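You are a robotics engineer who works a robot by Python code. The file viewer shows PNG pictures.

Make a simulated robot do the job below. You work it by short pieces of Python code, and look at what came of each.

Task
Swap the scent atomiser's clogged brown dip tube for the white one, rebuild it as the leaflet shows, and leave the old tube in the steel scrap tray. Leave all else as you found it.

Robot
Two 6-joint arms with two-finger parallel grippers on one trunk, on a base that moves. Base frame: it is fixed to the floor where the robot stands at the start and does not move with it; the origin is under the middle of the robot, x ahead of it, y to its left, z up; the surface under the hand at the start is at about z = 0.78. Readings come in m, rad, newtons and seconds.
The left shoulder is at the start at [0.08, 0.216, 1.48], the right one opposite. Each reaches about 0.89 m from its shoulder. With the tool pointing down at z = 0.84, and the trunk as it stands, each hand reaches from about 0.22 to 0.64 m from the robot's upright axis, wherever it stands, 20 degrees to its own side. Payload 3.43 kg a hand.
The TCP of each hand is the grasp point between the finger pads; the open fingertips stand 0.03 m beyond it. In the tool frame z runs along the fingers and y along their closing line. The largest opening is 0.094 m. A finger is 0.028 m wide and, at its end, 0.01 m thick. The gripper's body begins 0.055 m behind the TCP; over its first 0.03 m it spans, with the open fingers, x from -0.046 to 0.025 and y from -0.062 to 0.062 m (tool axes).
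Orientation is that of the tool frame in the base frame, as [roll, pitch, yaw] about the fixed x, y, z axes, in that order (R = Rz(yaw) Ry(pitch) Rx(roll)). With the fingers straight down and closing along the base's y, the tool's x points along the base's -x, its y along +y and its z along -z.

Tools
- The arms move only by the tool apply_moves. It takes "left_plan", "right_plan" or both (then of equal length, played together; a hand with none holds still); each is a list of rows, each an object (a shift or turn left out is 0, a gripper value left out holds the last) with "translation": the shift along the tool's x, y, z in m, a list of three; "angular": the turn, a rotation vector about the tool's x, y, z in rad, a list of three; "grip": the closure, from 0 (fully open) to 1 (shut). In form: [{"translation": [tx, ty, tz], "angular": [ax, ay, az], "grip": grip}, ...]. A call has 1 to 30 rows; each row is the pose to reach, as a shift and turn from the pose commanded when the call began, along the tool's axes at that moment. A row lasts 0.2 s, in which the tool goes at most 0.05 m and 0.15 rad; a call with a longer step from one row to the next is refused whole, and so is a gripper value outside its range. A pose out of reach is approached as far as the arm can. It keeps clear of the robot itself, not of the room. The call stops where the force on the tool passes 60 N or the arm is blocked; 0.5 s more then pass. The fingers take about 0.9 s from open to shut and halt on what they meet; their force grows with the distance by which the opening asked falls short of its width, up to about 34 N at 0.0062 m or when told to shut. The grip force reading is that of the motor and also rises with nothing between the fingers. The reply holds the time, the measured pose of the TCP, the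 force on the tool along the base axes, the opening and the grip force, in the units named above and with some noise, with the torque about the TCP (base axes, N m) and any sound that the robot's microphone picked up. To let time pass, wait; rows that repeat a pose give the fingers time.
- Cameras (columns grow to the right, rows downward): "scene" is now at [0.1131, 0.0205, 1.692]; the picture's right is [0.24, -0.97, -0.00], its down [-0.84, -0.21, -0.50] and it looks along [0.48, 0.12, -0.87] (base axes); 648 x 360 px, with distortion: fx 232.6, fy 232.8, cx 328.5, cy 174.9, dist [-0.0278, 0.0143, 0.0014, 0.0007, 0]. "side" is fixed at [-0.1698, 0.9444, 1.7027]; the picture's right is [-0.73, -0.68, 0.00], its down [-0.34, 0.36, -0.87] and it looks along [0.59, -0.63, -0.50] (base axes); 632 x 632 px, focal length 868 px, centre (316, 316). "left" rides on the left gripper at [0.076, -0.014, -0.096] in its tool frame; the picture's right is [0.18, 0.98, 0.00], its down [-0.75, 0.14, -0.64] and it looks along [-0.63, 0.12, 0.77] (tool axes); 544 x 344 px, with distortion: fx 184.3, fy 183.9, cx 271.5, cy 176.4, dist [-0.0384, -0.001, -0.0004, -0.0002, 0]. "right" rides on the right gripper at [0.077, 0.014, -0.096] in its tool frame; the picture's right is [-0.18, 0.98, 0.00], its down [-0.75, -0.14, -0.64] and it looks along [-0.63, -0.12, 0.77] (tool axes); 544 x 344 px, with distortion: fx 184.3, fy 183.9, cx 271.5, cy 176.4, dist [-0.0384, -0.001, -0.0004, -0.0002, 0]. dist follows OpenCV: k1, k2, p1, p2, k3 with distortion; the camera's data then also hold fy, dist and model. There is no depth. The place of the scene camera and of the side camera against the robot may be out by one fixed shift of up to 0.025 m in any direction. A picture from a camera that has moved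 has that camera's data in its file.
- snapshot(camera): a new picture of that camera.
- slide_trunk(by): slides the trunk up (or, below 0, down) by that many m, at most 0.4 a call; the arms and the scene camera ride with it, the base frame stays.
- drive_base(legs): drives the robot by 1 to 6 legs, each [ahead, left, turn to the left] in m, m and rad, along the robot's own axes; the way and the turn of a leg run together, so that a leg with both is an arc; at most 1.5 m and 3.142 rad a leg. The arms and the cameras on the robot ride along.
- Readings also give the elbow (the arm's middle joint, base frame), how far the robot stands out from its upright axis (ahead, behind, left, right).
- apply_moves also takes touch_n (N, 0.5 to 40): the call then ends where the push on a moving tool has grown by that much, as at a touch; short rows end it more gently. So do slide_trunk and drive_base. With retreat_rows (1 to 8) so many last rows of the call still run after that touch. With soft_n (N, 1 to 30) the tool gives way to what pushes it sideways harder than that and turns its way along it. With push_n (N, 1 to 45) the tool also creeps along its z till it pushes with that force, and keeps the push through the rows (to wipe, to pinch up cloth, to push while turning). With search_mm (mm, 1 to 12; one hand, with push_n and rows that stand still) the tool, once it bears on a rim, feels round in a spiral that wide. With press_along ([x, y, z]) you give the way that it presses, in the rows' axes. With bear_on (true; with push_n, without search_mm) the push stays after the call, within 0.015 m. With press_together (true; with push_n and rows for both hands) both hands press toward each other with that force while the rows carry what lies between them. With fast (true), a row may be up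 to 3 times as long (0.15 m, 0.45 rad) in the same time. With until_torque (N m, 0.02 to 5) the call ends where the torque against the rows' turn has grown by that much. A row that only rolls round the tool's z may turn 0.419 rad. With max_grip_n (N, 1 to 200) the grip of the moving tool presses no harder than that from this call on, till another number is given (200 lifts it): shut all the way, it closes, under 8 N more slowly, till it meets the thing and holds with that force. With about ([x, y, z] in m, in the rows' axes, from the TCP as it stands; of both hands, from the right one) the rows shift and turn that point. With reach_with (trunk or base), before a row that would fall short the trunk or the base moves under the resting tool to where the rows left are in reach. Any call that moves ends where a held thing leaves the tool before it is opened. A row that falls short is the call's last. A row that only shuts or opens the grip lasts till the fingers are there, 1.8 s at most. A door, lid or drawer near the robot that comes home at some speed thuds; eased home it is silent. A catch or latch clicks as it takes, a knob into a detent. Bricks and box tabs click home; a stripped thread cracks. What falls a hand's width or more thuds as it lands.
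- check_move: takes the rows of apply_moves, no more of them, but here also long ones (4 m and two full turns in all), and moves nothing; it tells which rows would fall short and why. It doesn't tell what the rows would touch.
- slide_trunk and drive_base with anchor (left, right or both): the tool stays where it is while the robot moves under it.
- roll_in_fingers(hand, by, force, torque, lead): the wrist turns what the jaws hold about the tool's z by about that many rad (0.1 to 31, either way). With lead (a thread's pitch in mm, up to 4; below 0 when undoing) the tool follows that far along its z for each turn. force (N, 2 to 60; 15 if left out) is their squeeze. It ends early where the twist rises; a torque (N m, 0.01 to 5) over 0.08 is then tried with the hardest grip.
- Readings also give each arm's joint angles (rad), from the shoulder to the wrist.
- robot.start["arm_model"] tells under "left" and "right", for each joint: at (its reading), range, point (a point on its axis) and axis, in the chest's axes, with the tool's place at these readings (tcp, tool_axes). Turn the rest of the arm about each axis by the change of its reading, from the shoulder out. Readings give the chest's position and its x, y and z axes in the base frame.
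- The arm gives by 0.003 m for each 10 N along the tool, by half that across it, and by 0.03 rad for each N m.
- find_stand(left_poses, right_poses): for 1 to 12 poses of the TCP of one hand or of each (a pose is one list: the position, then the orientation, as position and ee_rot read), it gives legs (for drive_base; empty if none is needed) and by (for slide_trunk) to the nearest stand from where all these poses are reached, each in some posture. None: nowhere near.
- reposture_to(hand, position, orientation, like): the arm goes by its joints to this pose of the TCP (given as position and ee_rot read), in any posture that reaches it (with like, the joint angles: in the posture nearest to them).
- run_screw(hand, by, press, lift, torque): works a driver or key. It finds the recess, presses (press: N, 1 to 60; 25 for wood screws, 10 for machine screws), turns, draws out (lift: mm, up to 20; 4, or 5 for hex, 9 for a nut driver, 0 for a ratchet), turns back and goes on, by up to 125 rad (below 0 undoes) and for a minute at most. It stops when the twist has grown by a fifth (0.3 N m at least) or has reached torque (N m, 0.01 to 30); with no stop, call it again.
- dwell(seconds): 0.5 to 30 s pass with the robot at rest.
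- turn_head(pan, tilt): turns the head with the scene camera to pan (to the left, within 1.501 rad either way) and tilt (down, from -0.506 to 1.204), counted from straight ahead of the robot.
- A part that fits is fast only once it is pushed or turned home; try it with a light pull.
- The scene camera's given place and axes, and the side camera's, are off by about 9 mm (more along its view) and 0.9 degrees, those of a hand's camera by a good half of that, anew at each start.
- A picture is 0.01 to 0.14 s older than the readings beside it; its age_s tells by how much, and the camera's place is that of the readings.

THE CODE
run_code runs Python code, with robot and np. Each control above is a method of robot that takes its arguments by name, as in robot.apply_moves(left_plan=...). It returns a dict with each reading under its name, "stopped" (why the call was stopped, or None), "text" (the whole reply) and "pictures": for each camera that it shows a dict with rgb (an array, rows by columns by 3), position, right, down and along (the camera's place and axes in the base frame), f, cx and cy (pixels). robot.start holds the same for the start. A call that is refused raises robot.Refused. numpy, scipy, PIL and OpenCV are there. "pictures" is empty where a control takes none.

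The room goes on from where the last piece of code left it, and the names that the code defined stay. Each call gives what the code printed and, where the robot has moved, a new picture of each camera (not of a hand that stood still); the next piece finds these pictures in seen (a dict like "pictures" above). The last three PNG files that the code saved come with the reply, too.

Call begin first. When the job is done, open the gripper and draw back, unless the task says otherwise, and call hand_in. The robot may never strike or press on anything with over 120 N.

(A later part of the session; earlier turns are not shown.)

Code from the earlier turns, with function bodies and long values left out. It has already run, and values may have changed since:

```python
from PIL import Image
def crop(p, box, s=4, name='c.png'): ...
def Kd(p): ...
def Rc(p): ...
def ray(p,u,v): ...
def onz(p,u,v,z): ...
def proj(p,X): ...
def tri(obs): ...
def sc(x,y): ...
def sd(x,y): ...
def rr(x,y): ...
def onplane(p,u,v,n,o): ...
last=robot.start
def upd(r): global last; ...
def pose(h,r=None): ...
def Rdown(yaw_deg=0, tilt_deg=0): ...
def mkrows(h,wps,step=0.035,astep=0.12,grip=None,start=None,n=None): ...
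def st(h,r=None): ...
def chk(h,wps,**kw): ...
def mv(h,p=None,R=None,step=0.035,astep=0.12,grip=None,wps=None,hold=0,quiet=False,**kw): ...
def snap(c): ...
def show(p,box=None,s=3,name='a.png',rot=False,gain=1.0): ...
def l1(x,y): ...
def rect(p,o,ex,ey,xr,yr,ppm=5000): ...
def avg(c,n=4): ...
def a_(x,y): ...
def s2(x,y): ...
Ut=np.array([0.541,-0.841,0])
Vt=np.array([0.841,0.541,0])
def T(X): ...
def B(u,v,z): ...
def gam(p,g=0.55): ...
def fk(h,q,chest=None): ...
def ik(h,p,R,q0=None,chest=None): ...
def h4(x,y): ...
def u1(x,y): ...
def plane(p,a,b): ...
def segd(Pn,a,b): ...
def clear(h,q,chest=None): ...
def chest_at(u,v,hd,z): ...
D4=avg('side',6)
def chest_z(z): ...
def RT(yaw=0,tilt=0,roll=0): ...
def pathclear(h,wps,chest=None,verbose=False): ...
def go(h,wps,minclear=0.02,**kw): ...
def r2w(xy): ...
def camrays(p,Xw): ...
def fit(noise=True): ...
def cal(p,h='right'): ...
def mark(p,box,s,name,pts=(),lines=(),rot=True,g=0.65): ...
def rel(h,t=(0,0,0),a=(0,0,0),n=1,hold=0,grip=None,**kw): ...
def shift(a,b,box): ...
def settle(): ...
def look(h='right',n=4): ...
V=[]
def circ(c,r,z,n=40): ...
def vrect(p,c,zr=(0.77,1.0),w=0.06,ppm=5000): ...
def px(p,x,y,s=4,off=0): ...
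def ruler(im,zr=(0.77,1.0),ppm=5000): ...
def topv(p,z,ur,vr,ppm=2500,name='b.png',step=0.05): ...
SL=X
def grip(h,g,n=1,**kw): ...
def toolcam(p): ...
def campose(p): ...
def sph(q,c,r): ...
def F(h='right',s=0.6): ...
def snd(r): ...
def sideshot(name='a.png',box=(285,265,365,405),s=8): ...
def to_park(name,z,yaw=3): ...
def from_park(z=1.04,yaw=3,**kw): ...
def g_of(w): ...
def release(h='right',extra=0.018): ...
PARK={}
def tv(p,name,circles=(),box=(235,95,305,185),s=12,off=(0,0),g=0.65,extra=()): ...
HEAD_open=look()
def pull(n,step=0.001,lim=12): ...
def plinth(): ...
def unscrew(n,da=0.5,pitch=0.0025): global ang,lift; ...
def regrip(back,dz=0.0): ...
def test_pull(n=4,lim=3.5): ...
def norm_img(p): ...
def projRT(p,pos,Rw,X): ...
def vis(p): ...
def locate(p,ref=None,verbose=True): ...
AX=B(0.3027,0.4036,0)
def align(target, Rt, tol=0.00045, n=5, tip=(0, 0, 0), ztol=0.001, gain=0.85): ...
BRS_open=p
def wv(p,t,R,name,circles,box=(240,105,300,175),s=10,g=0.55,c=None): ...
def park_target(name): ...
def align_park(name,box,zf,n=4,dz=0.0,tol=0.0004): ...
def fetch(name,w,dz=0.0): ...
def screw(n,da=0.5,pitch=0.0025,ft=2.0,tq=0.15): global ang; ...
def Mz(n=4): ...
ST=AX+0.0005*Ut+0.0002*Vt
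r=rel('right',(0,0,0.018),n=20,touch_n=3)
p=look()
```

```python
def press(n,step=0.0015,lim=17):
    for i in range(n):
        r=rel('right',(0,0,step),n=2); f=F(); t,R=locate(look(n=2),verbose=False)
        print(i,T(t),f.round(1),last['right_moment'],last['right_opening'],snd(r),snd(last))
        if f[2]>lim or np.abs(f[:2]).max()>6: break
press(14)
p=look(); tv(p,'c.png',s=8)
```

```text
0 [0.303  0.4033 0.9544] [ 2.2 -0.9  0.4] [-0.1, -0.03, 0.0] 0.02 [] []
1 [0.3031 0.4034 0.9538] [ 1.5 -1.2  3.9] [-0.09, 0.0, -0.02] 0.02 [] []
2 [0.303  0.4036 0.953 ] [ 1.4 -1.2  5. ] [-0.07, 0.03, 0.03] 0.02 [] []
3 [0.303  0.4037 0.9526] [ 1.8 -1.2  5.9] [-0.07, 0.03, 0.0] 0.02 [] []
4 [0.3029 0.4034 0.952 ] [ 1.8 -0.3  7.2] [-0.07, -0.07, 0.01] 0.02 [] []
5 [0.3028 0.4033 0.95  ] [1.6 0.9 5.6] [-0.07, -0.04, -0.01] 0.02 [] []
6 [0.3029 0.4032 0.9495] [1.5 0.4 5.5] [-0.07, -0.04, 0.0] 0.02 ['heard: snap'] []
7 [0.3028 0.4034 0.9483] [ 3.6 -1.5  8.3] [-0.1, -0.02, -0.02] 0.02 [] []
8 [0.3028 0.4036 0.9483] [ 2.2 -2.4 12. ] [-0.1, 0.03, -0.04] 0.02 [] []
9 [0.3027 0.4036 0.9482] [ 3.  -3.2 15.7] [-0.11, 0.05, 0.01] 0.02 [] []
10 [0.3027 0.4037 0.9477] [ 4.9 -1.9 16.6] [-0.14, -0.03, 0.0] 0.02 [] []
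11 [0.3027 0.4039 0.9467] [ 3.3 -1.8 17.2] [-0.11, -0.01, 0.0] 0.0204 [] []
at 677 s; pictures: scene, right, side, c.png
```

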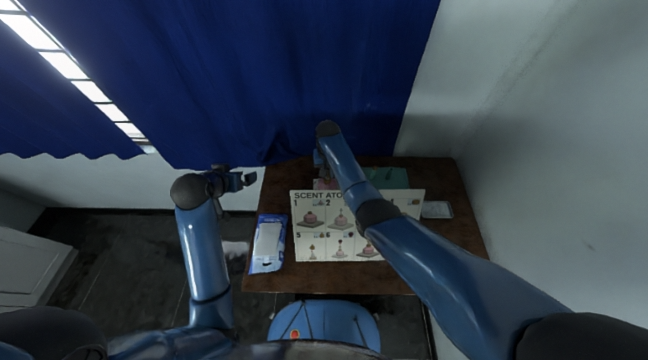

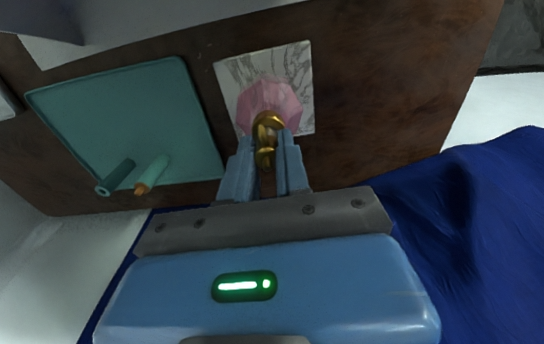

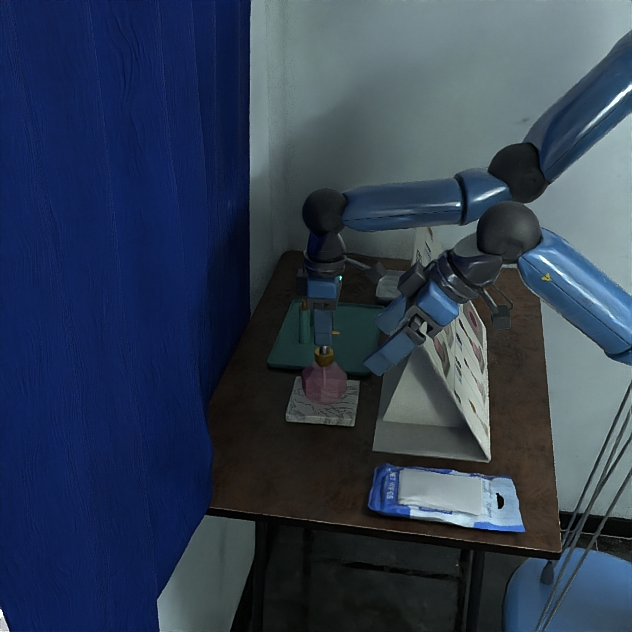

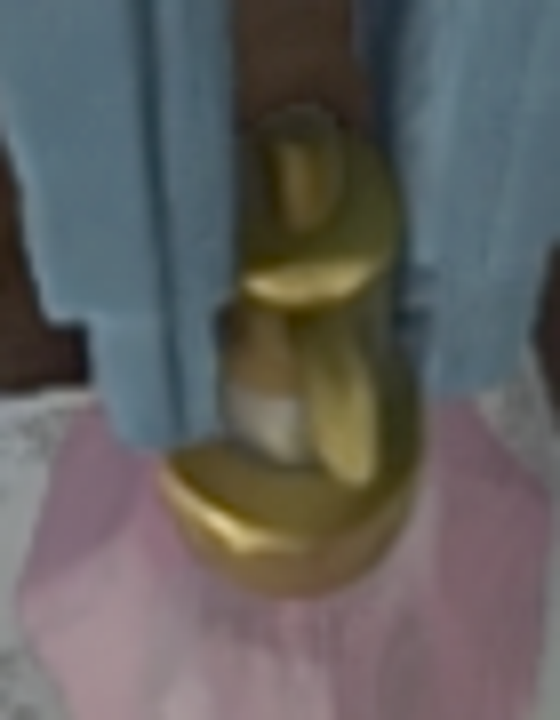

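```python
def unload(lim=0.8,n=12):
    f=F()
    for i in range(n):
        if f[2]<lim: break
        r=rel('right',(0,0,-float(np.clip(f[2]*0.0002,0.0007,0.0025)))); f=F(); print('unload',f.round(1),snd(r))
unload()
print(test_pull(n=3,lim=1.8))
r=release(extra=0.025); print(snd(r))
p,t,R=align(AX+[0,0,0.949],RT(3),n=2)
wv(p,t,R,'a.png',[(0.0102,0.936),(0.004,0.947)],box=(235,95,305,185),s=8,g=0.65)
wv(HEAD_open,*locate(HEAD_open),'b.png',[(0.0102,0.936),(0.004,0.947)],box=(235,95,305,185),s=8,g=0.65)
rel('right',(0,0,-0.08),n=5); settle(); d=sideshot('c.png'); print(plinth())
```

```text
unload [ 2.6 -0.6 11.5] []
unload [2.4 1.1 7. ] []
unload [2.1 0.1 5.9] []
unload [1.4 0.5 3. ] []
unload [0.6 1.2 3. ] []
unload [0.7 2.  1.3] []
unload [ 0.2  2.2 -0.6] []
pull 0 0.0 [-0.3  2.5 -3.1] []
held [-0.2  2.3 -1.7]
False
[]
loc [0.3021 0.4033 0.947 ] tilt [5.7 1.3] cc 0.97 n 5113 read [0.3029 0.4033 0.947 ]
loc [0.3027 0.4035 0.9489] tilt [-5.3  0. ] cc 0.97 n 5133 read [0.3021 0.4036 0.9482]
  err mm [-0.03  0.09  0.12]
loc [0.3029 0.4034 0.9491] tilt [-4.5 -1.1] cc 0.97 n 5129 read [0.3021 0.4026 0.9491]
[ 0.1  -0.02  0.15 -0.06]
at 691 s; pictures: scene, right, side, a.png, b.png, c.png
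```

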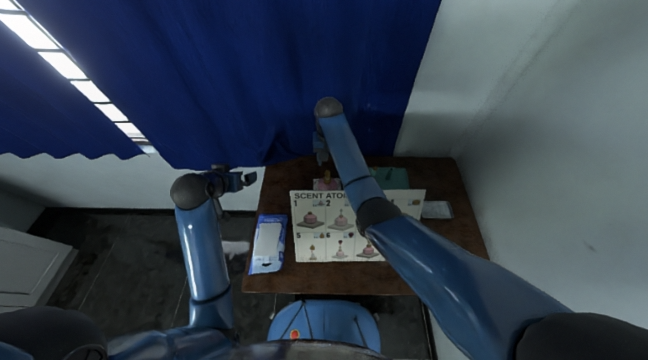

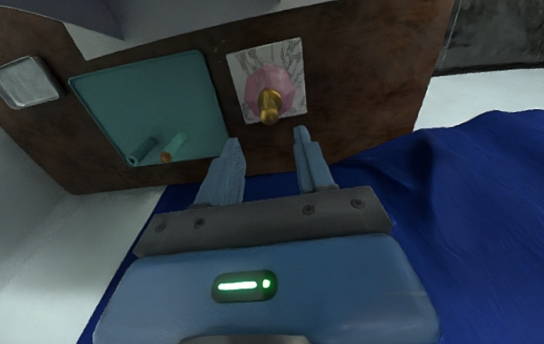

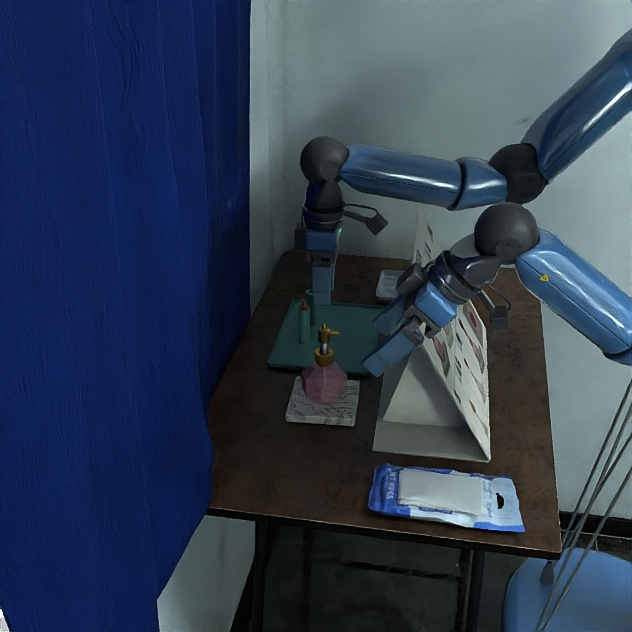

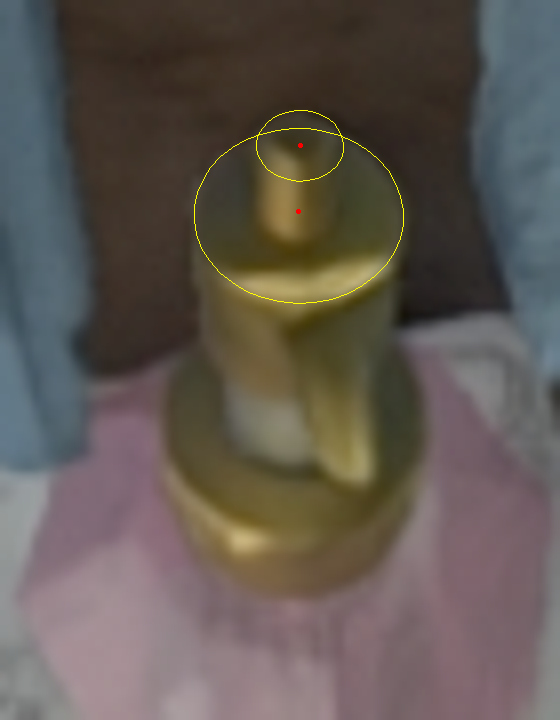

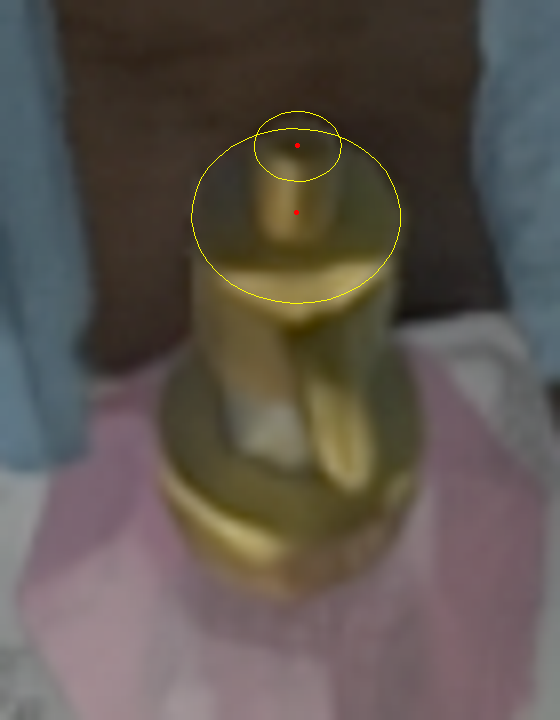

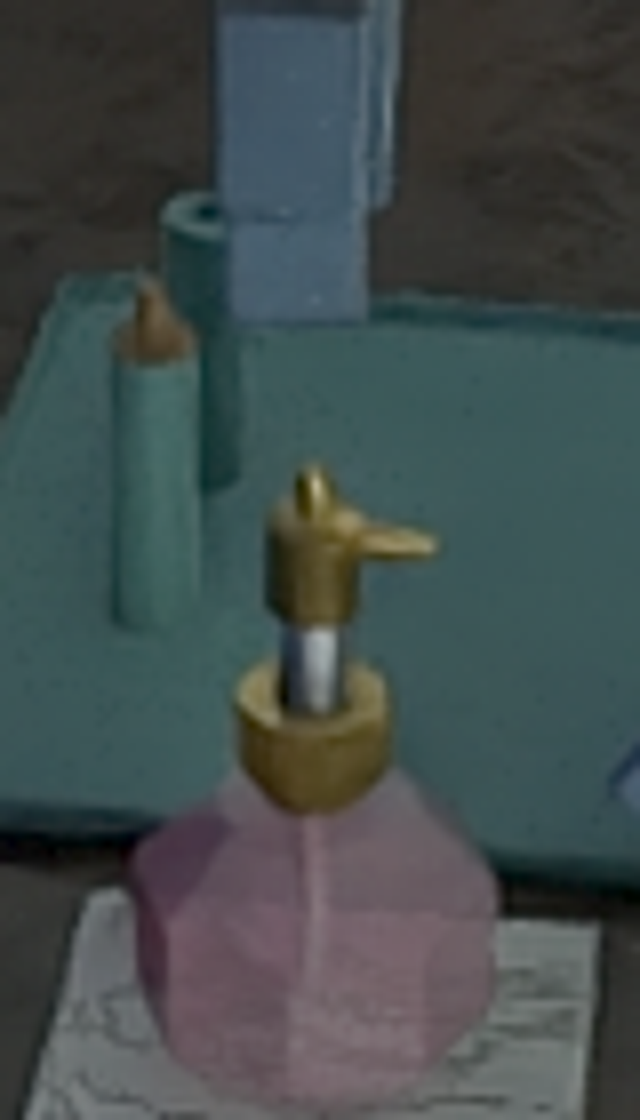

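```python
fetch('bulb',0.059)
p=align_park('bulb',(240,124,296,184),0.015)
q=toolcam(p); ex=[sph(q,np.array([0,0,0.0155]),0.0207)]
tv(p,'a.png',[(0.0105,0.05)],box=(230,105,310,195),s=8,extra=ex); tv(PARK['bulb_open'],'b.png',[(0.0105,0.05)],box=(230,105,310,195),s=8,extra=ex)
```

```text
[0.8025 0.1265 0.8796] [3.14, 0.002, -2.52] 0.0592
park err [1.15 1.45] 0.41 [ 0.6  1.1 -2.2]
park err [0.49 0.81] 0.26 [ 1.3  1.1 -2.1]
park err [ 0.23 -0.01] 0.51 [ 0.2  2.3 -2.7]
at 703 s; pictures: scene, right, side, a.png, b.png
```

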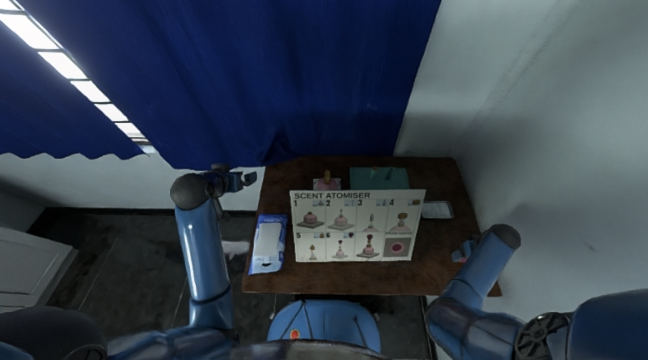

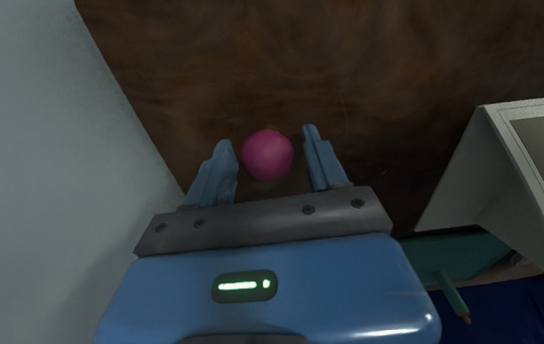

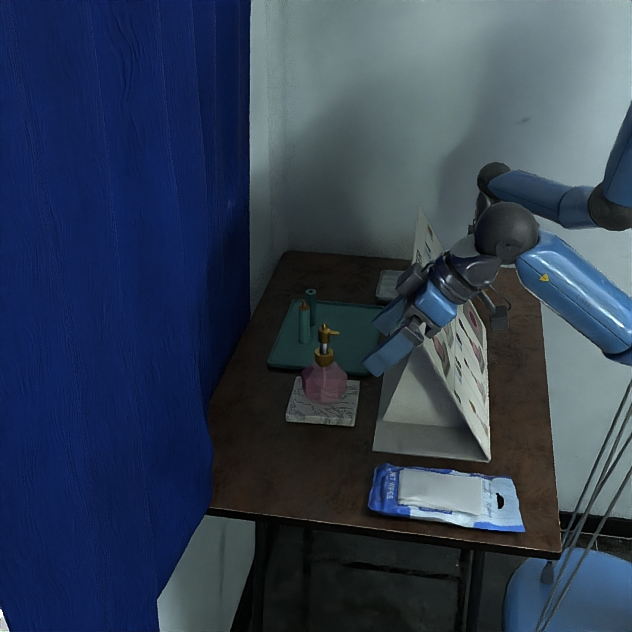

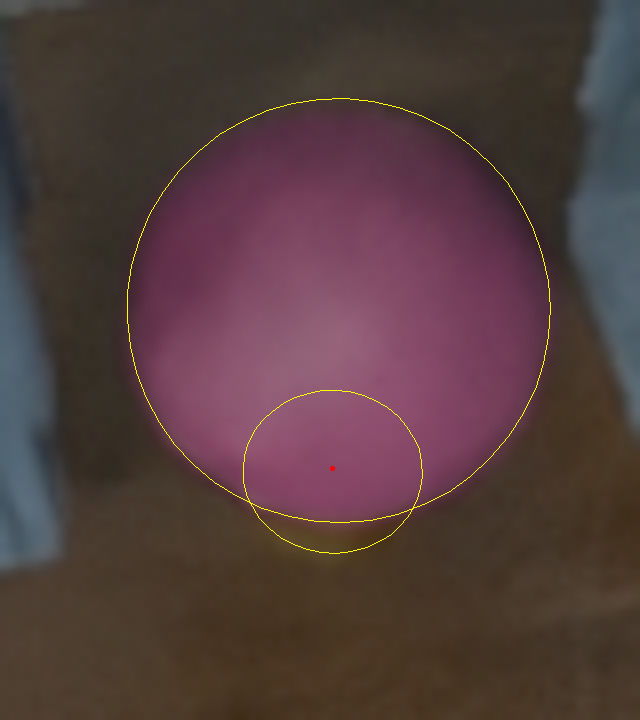

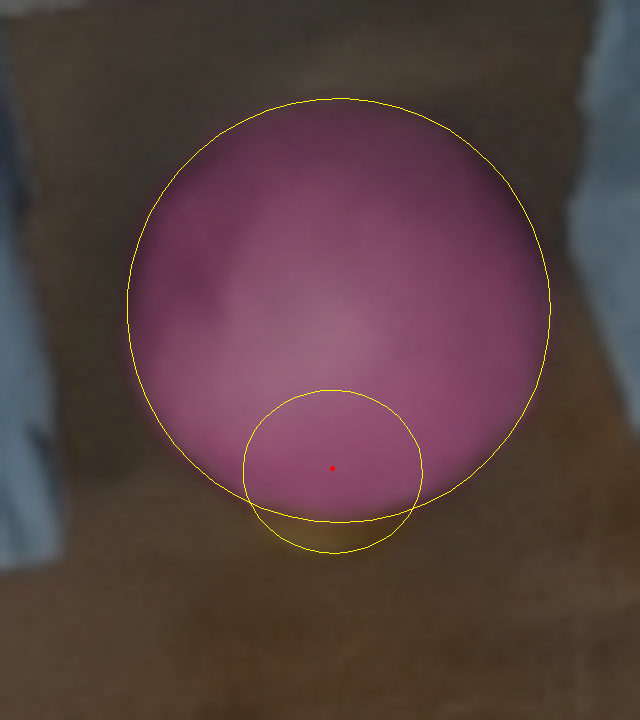

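```python
r=grip('right',1.0,max_grip_n=18); print(F(),last['right_opening'],last['right_grasp_force'],snd(r))
rel('right',(0,0,-0.04),n=4); settle()
p=look(); tv(p,'b.png',[(0.0105,0.05)],box=(230,105,310,195),s=8,extra=ex)
from_park(1.025)
go('right',[(AX+[0,0,1.003],RT(3))],step=0.015,quiet=True); settle()
p,t,R=align(AX+0.0001*Ut+0.0002*Vt+[0,0,1.003-0.0505],RT(3),tip=(0.0003,0,0.0505),ztol=0.0015,tol=0.00045,n=6,gain=0.7)
tv(p,'c.png',[(0.0105,0.05)],box=(230,95,310,195),s=8,extra=ex); d=sideshot()
```

```text
[ 0.0432 -0.0992  0.81  ] 0.041 16.8 []
[0.3028 0.4049 1.0226] [-3.14, -0.004, -2.522] 0.041
loc [0.302  0.4033 1.005 ] tilt [1.4 5.1] cc 0.94 n 5067 read [0.302  0.4041 1.0053]
loc [0.3027 0.4036 1.0034] tilt [-2.8  0.1] cc 0.93 n 5093 read [0.3035 0.4039 1.0034]
loc [0.3028 0.4036 1.0033] tilt [-2.8  0. ] cc 0.93 n 5085 read [0.3036 0.4038 1.0034]
loc [0.3027 0.4036 1.0034] tilt [-2.9  0. ] cc 0.93 n 5085 read [0.3036 0.4038 1.0034]
loc [0.3027 0.4038 1.0031] tilt [-2.8  0.1] cc 0.94 n 5086 read [0.3035 0.4041 1.0031]
  err mm [ 0.18  0.24 -0.09]
at 718 s; pictures: scene, right, side, b.png, c.png, a.png
```

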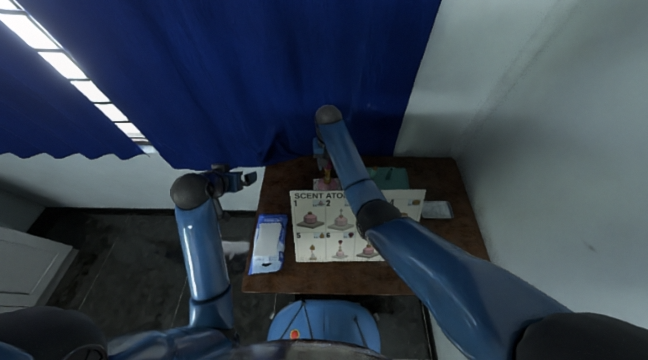

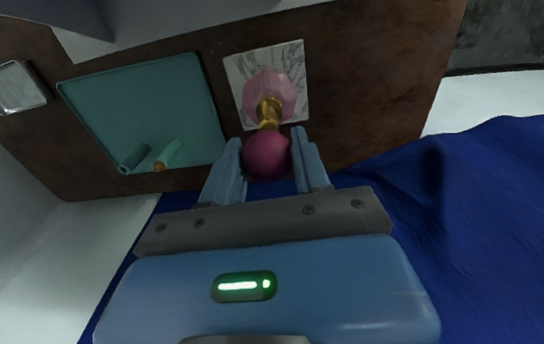

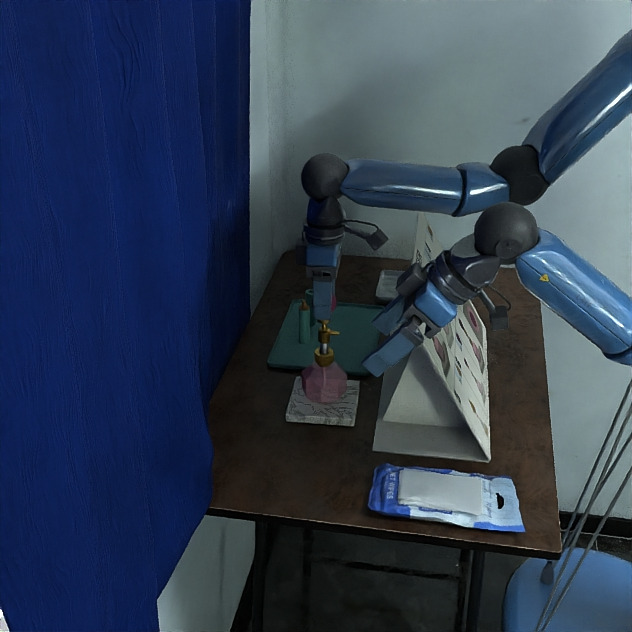

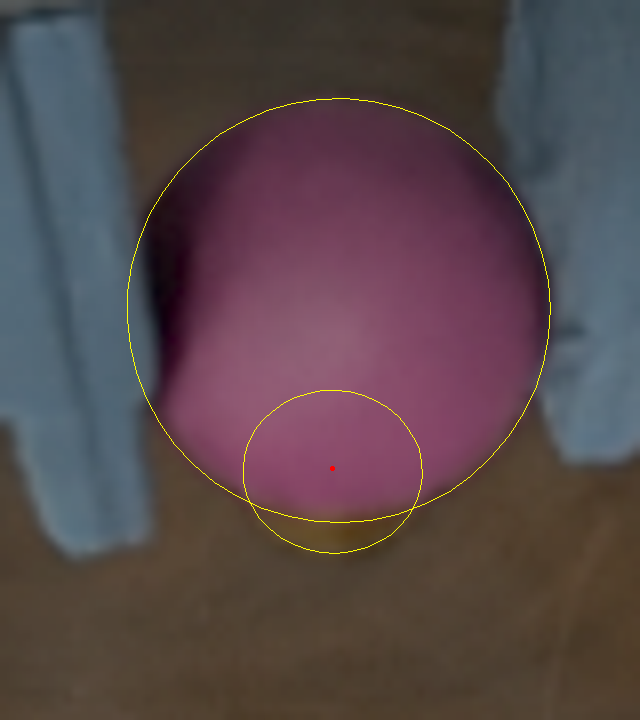

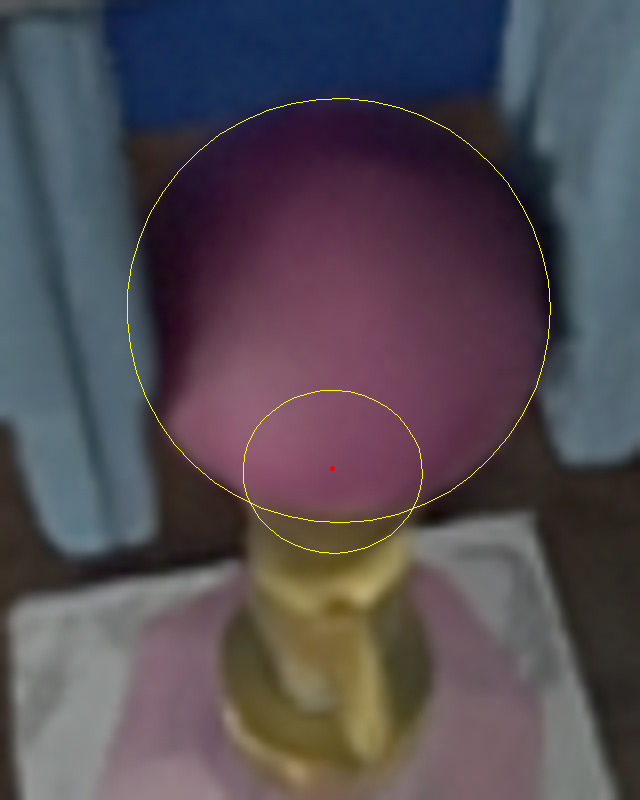

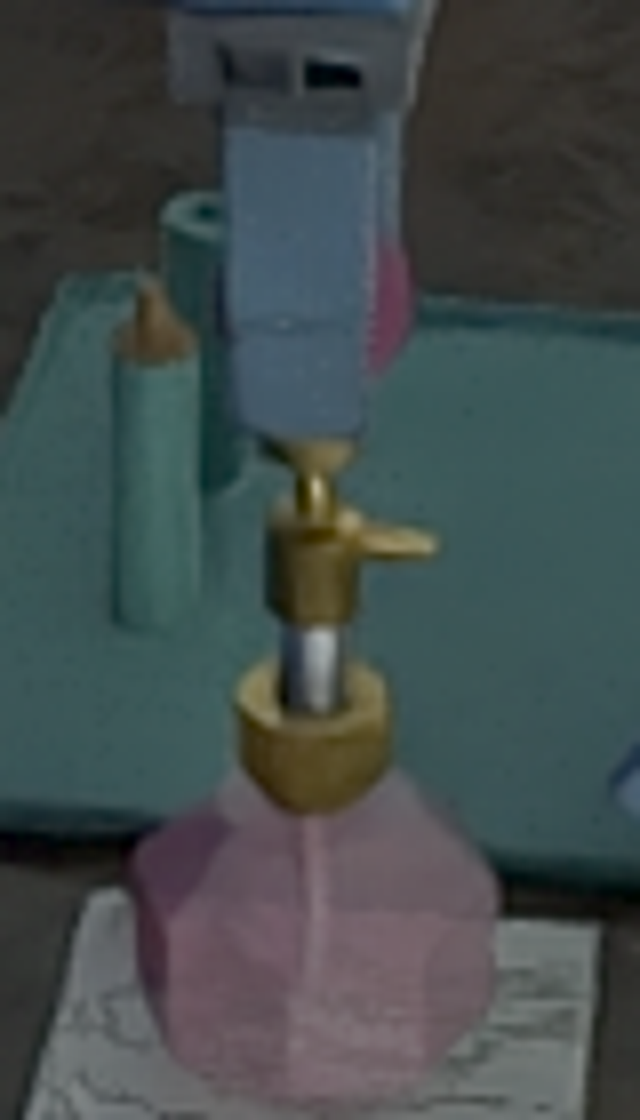

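```python
r=rel('right',(0,0,0.018),n=20,touch_n=2.5); print(snd(r),F().round(1),T(pose('right')[0]))
p=look(); t,R=locate(p); tv(p,'c.png',[(0.0105,0.05)],box=(230,95,310,195),s=8,extra=ex); d=sideshot()
```

```text
['heard: snap', "stopped in row 20 (right hand): the force on the tool changed by as much as was asked; the commanded pose now lies on the row's line, as far along as the tool got"] [-0.4 -1.2  0.9] [0.3027 0.4034 0.9868]
loc [0.3027 0.4038 0.9869] tilt [-5.  -1.7] cc 0.95 n 5077 read [0.303  0.4038 0.9869]
at 724 s; pictures: scene, right, side, c.png, a.png
```

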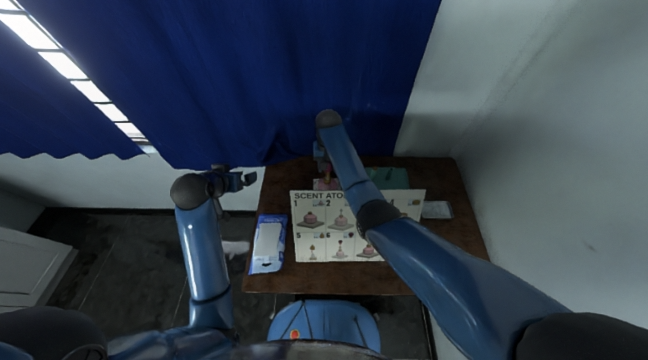

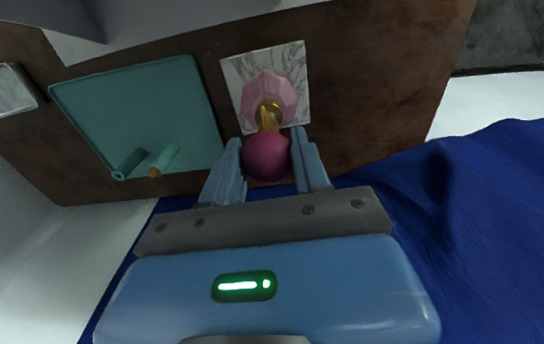

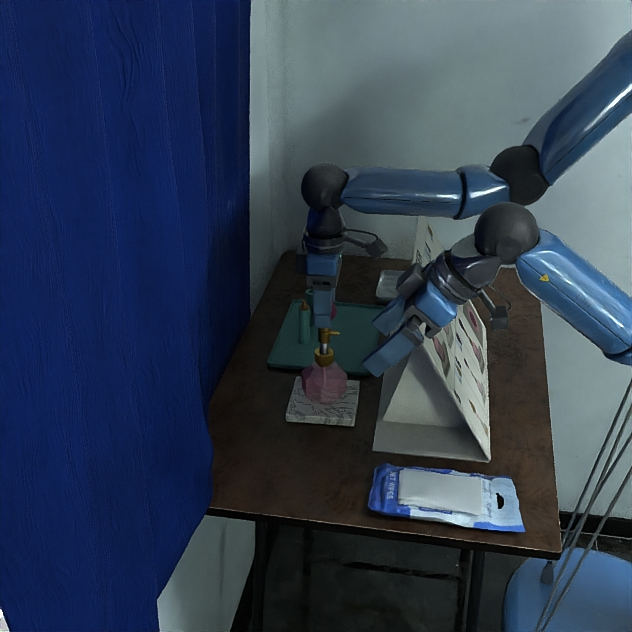

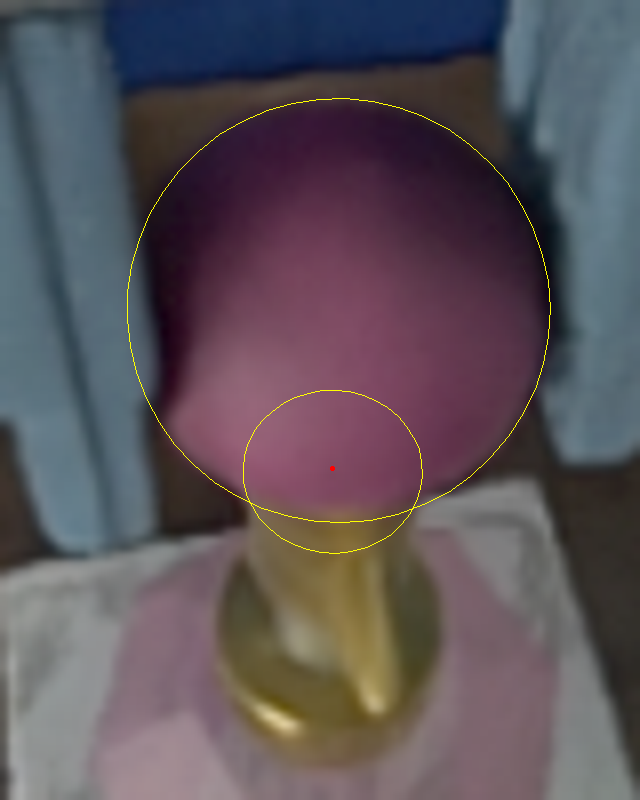

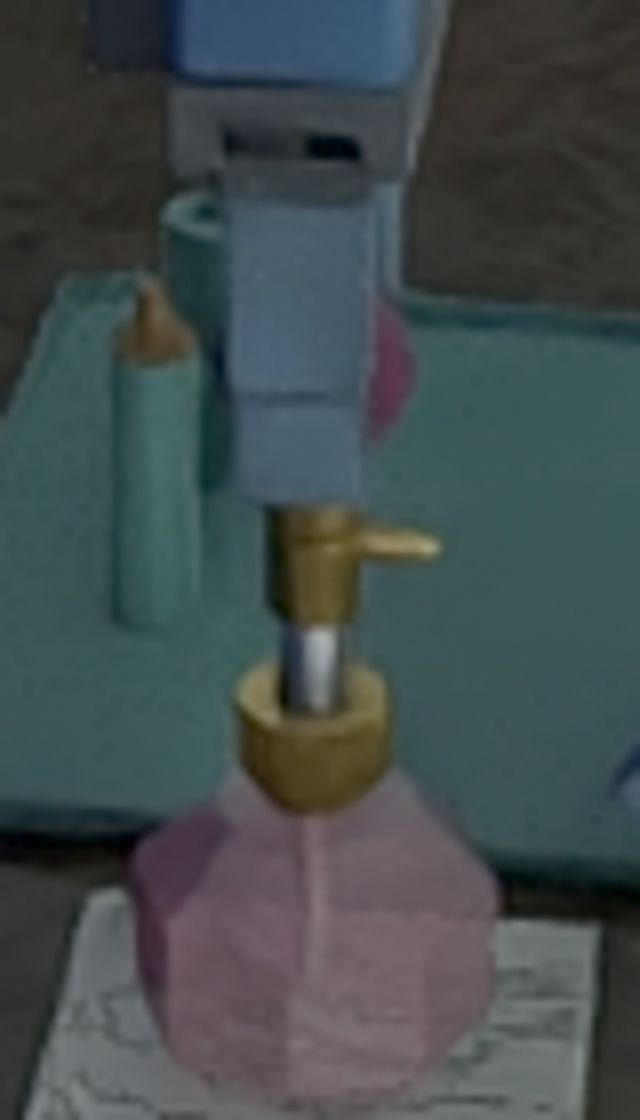

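```python
press(3,step=0.0012,lim=4.5)
unload(lim=2.0)
r=release(extra=0.026); print(snd(r))
rel('right',(0,0,-0.043),n=5); settle(); p=look(n=6); t,R=locate(p)
wv(p,t,R,'a.png',[(0.0207,0.972)],box=(225,60,315,170),s=6,g=0.65)
wv(V[0],*locate(V[0]),'b.png',[(0.0207,0.972)],box=(225,60,315,170),s=6,g=0.65)
go('right',[(AX+[0,0,1.05],RT(3)),(np.array([SL[0],SL[1],1.05]),RT(3))],quiet=True); settle()
d=avg('side',6); bx=(280,285,365,430)
ims=[Image.fromarray(gam(x,0.65)['rgb']).crop(bx).resize((85*7,145*7),Image.BICUBIC) for x in (D4,d)]
Image.fromarray(np.hstack([np.array(i) for i in ims])).save('c.png'); print(shift(D4,d,(316,300,342,345)))
```

```text
0 [0.3027 0.4037 0.9869] [ 0.  -0.3  3.1] [-0.02, 0.0, 0.02] 0.041 [] []
1 [0.3028 0.4037 0.9869] [-0.8 -1.   4.6] [-0.02, 0.05, 0.03] 0.041 [] []
unload [ 0.  -0.9  2.8] []
unload [-1.3 -0.5  1.2] []
[]
loc [0.3032 0.4035 1.0289] tilt [-0.7 -1.2] cc 0.92 n 5077 read [0.3044 0.4032 1.0293]
loc [0.3049 0.402  1.0306] tilt [2.7 1.2] cc 0.92 n 5076 read [0.306  0.4028 1.0308]
[-0.1444  0.1872]
at 735 s; pictures: scene, right, side, a.png, b.png, c.png
```

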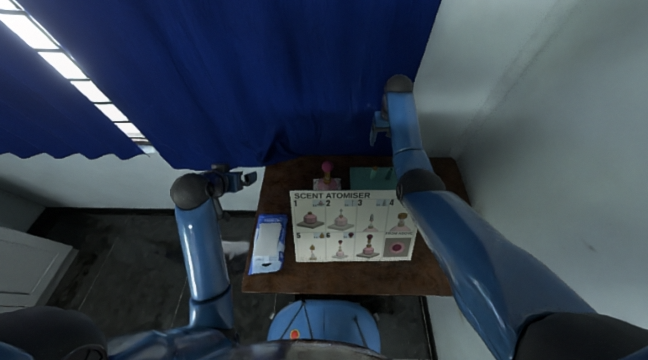

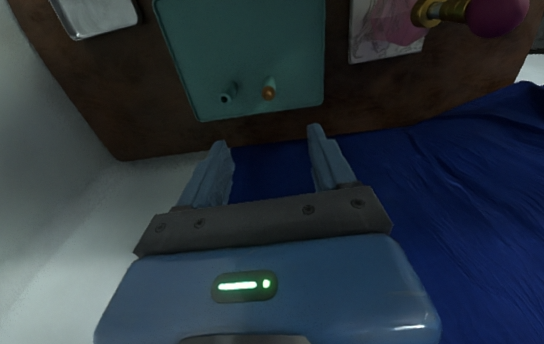

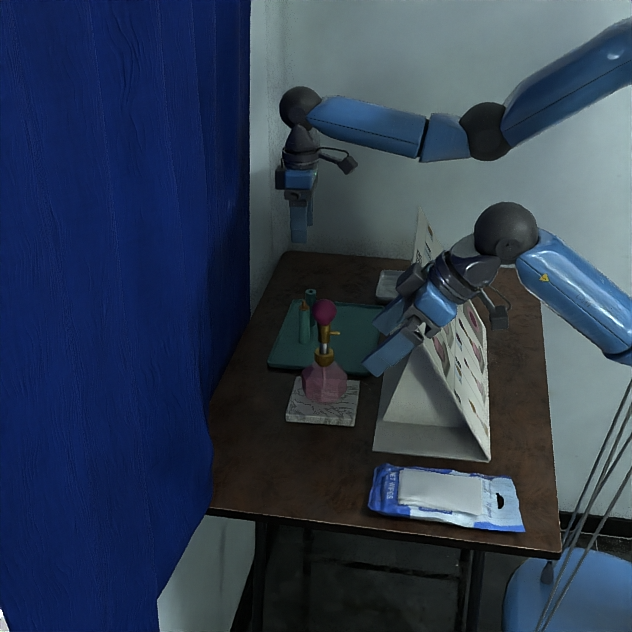

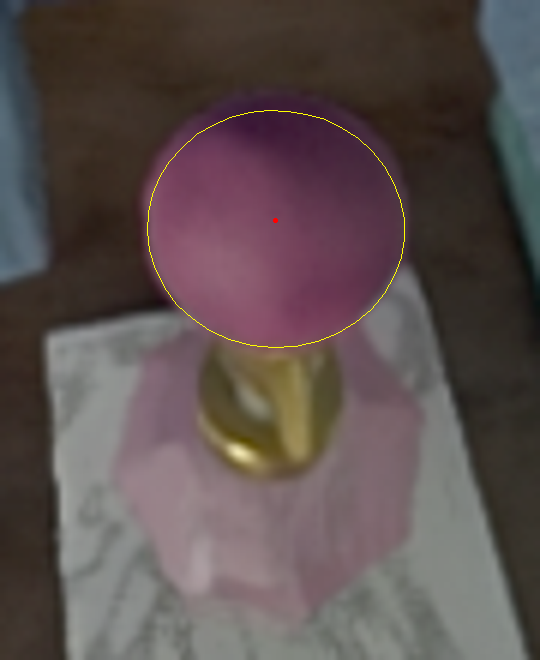

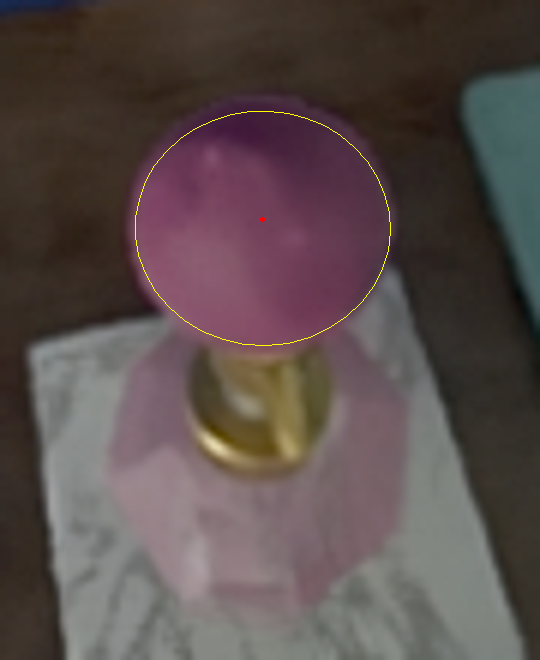

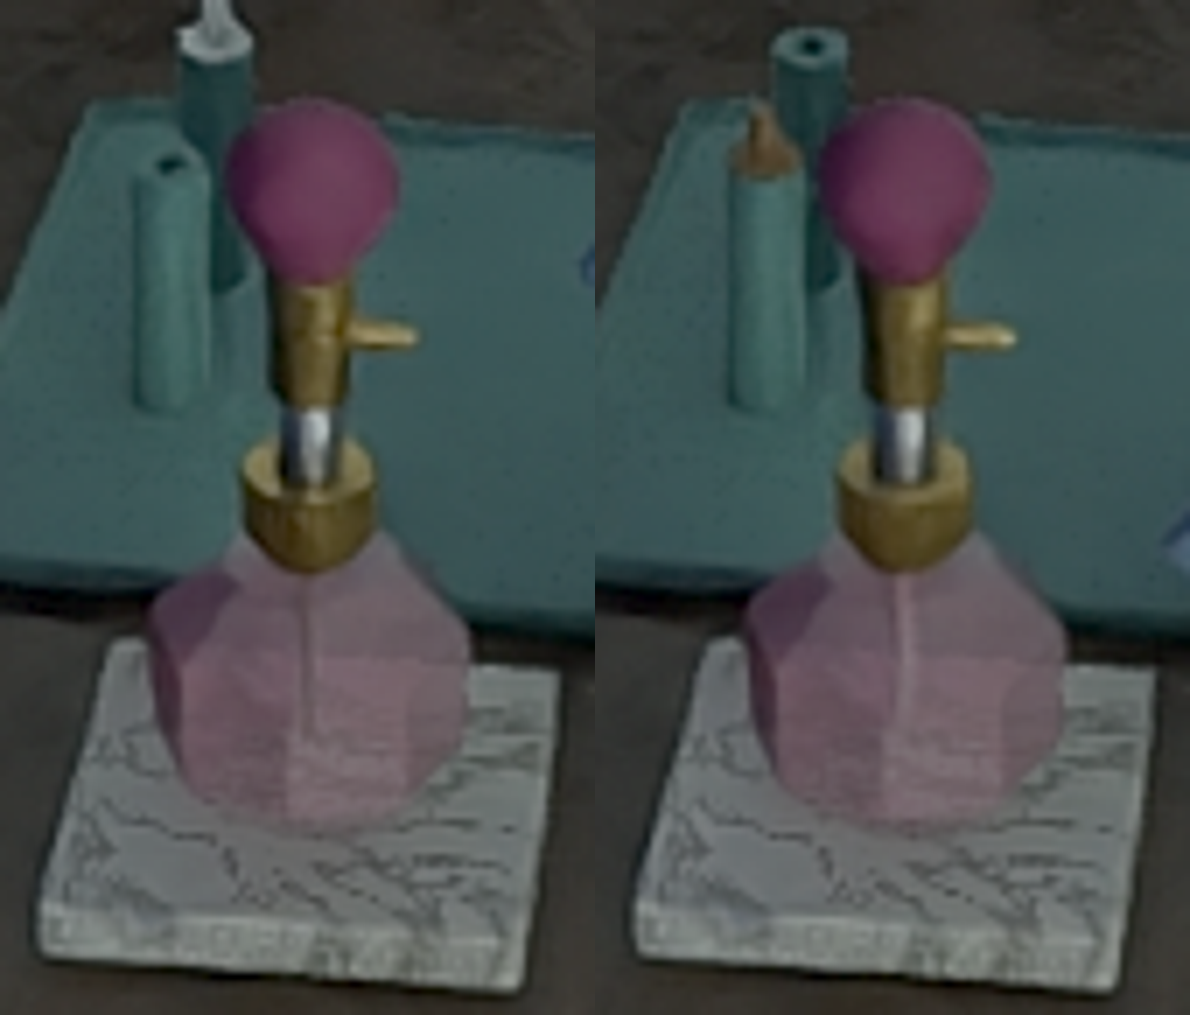

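```python
r=upd(robot.slide_trunk(by=1.40-last['chest position'][2])); settle()
go('right',(np.array([SL[0],SL[1],0.93]),RT(3)),step=0.02,quiet=True,grip=g_of(0.0296)); settle()
go('right',(np.array([SL[0],SL[1],0.894]),RT(3)),step=0.01); settle()
PARK['brown']=(campose(BRS_open),(BRS_open['tcp'],BRS_open['R']),BRS_open); PARK['brown_open']=BRS_open
p=align_park('brown',(254,130,282,160),0.028,n=3,tol=0.0006)
tv(p,'a.png',[(0.0107,0.0323),(0.004,0.02)],box=(240,105,300,175),s=8,g=0.55)
r=grip('right',1.0,max_grip_n=12); print(F(),last['right_opening'],last['right_grasp_force'],snd(r))
for dz in (0.006,0.028,0.028,0.04):
    r=rel('right',(0,0,-dz),n=6,touch_n=3); print(snd(r),F().round(1),T(pose('right')[0]))
    if r['stopped']: break
p=look(n=6); tv(p,'c.png',box=(240,85,300,165),s=8,g=0.55,extra=[[np.array([0,0,0.03]),np.array([0,0,0.105])]])
```

```text
right t 740.2 p [ 0.8702 -0.1284  0.8932] rot [-3.139  0.003 -2.52 ] F [-0.3, 0.1, -0.9] M [-0.02, 0.0, -0.02] open 0.0292 gf 0.0 stopped None
park err [-0.65 -0.6 ] -0.51 [-1.3  1.7 -1.1]
park err [-0.34  0.53] -0.25 [-1.1  2.5 -2.1]
park err [-0.58 -0.76] 1.24 [-1.4  2.3 -1.2]
[-0.0782 -0.3064  1.09  ] 0.0076 24.3 []
[] [ 0.1 -0.2  0.2] [0.5023 0.4773 0.8992]
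[] [ 0.1  0.2 -0.2] [0.5016 0.4791 0.927 ]
[] [-0.3 -0.1  0. ] [0.5039 0.4767 0.9564]
[] [-0.1 -0.   0.1] [0.5038 0.4772 0.996 ]
at 755 s; pictures: scene, right, left, side, a.png, c.png
```

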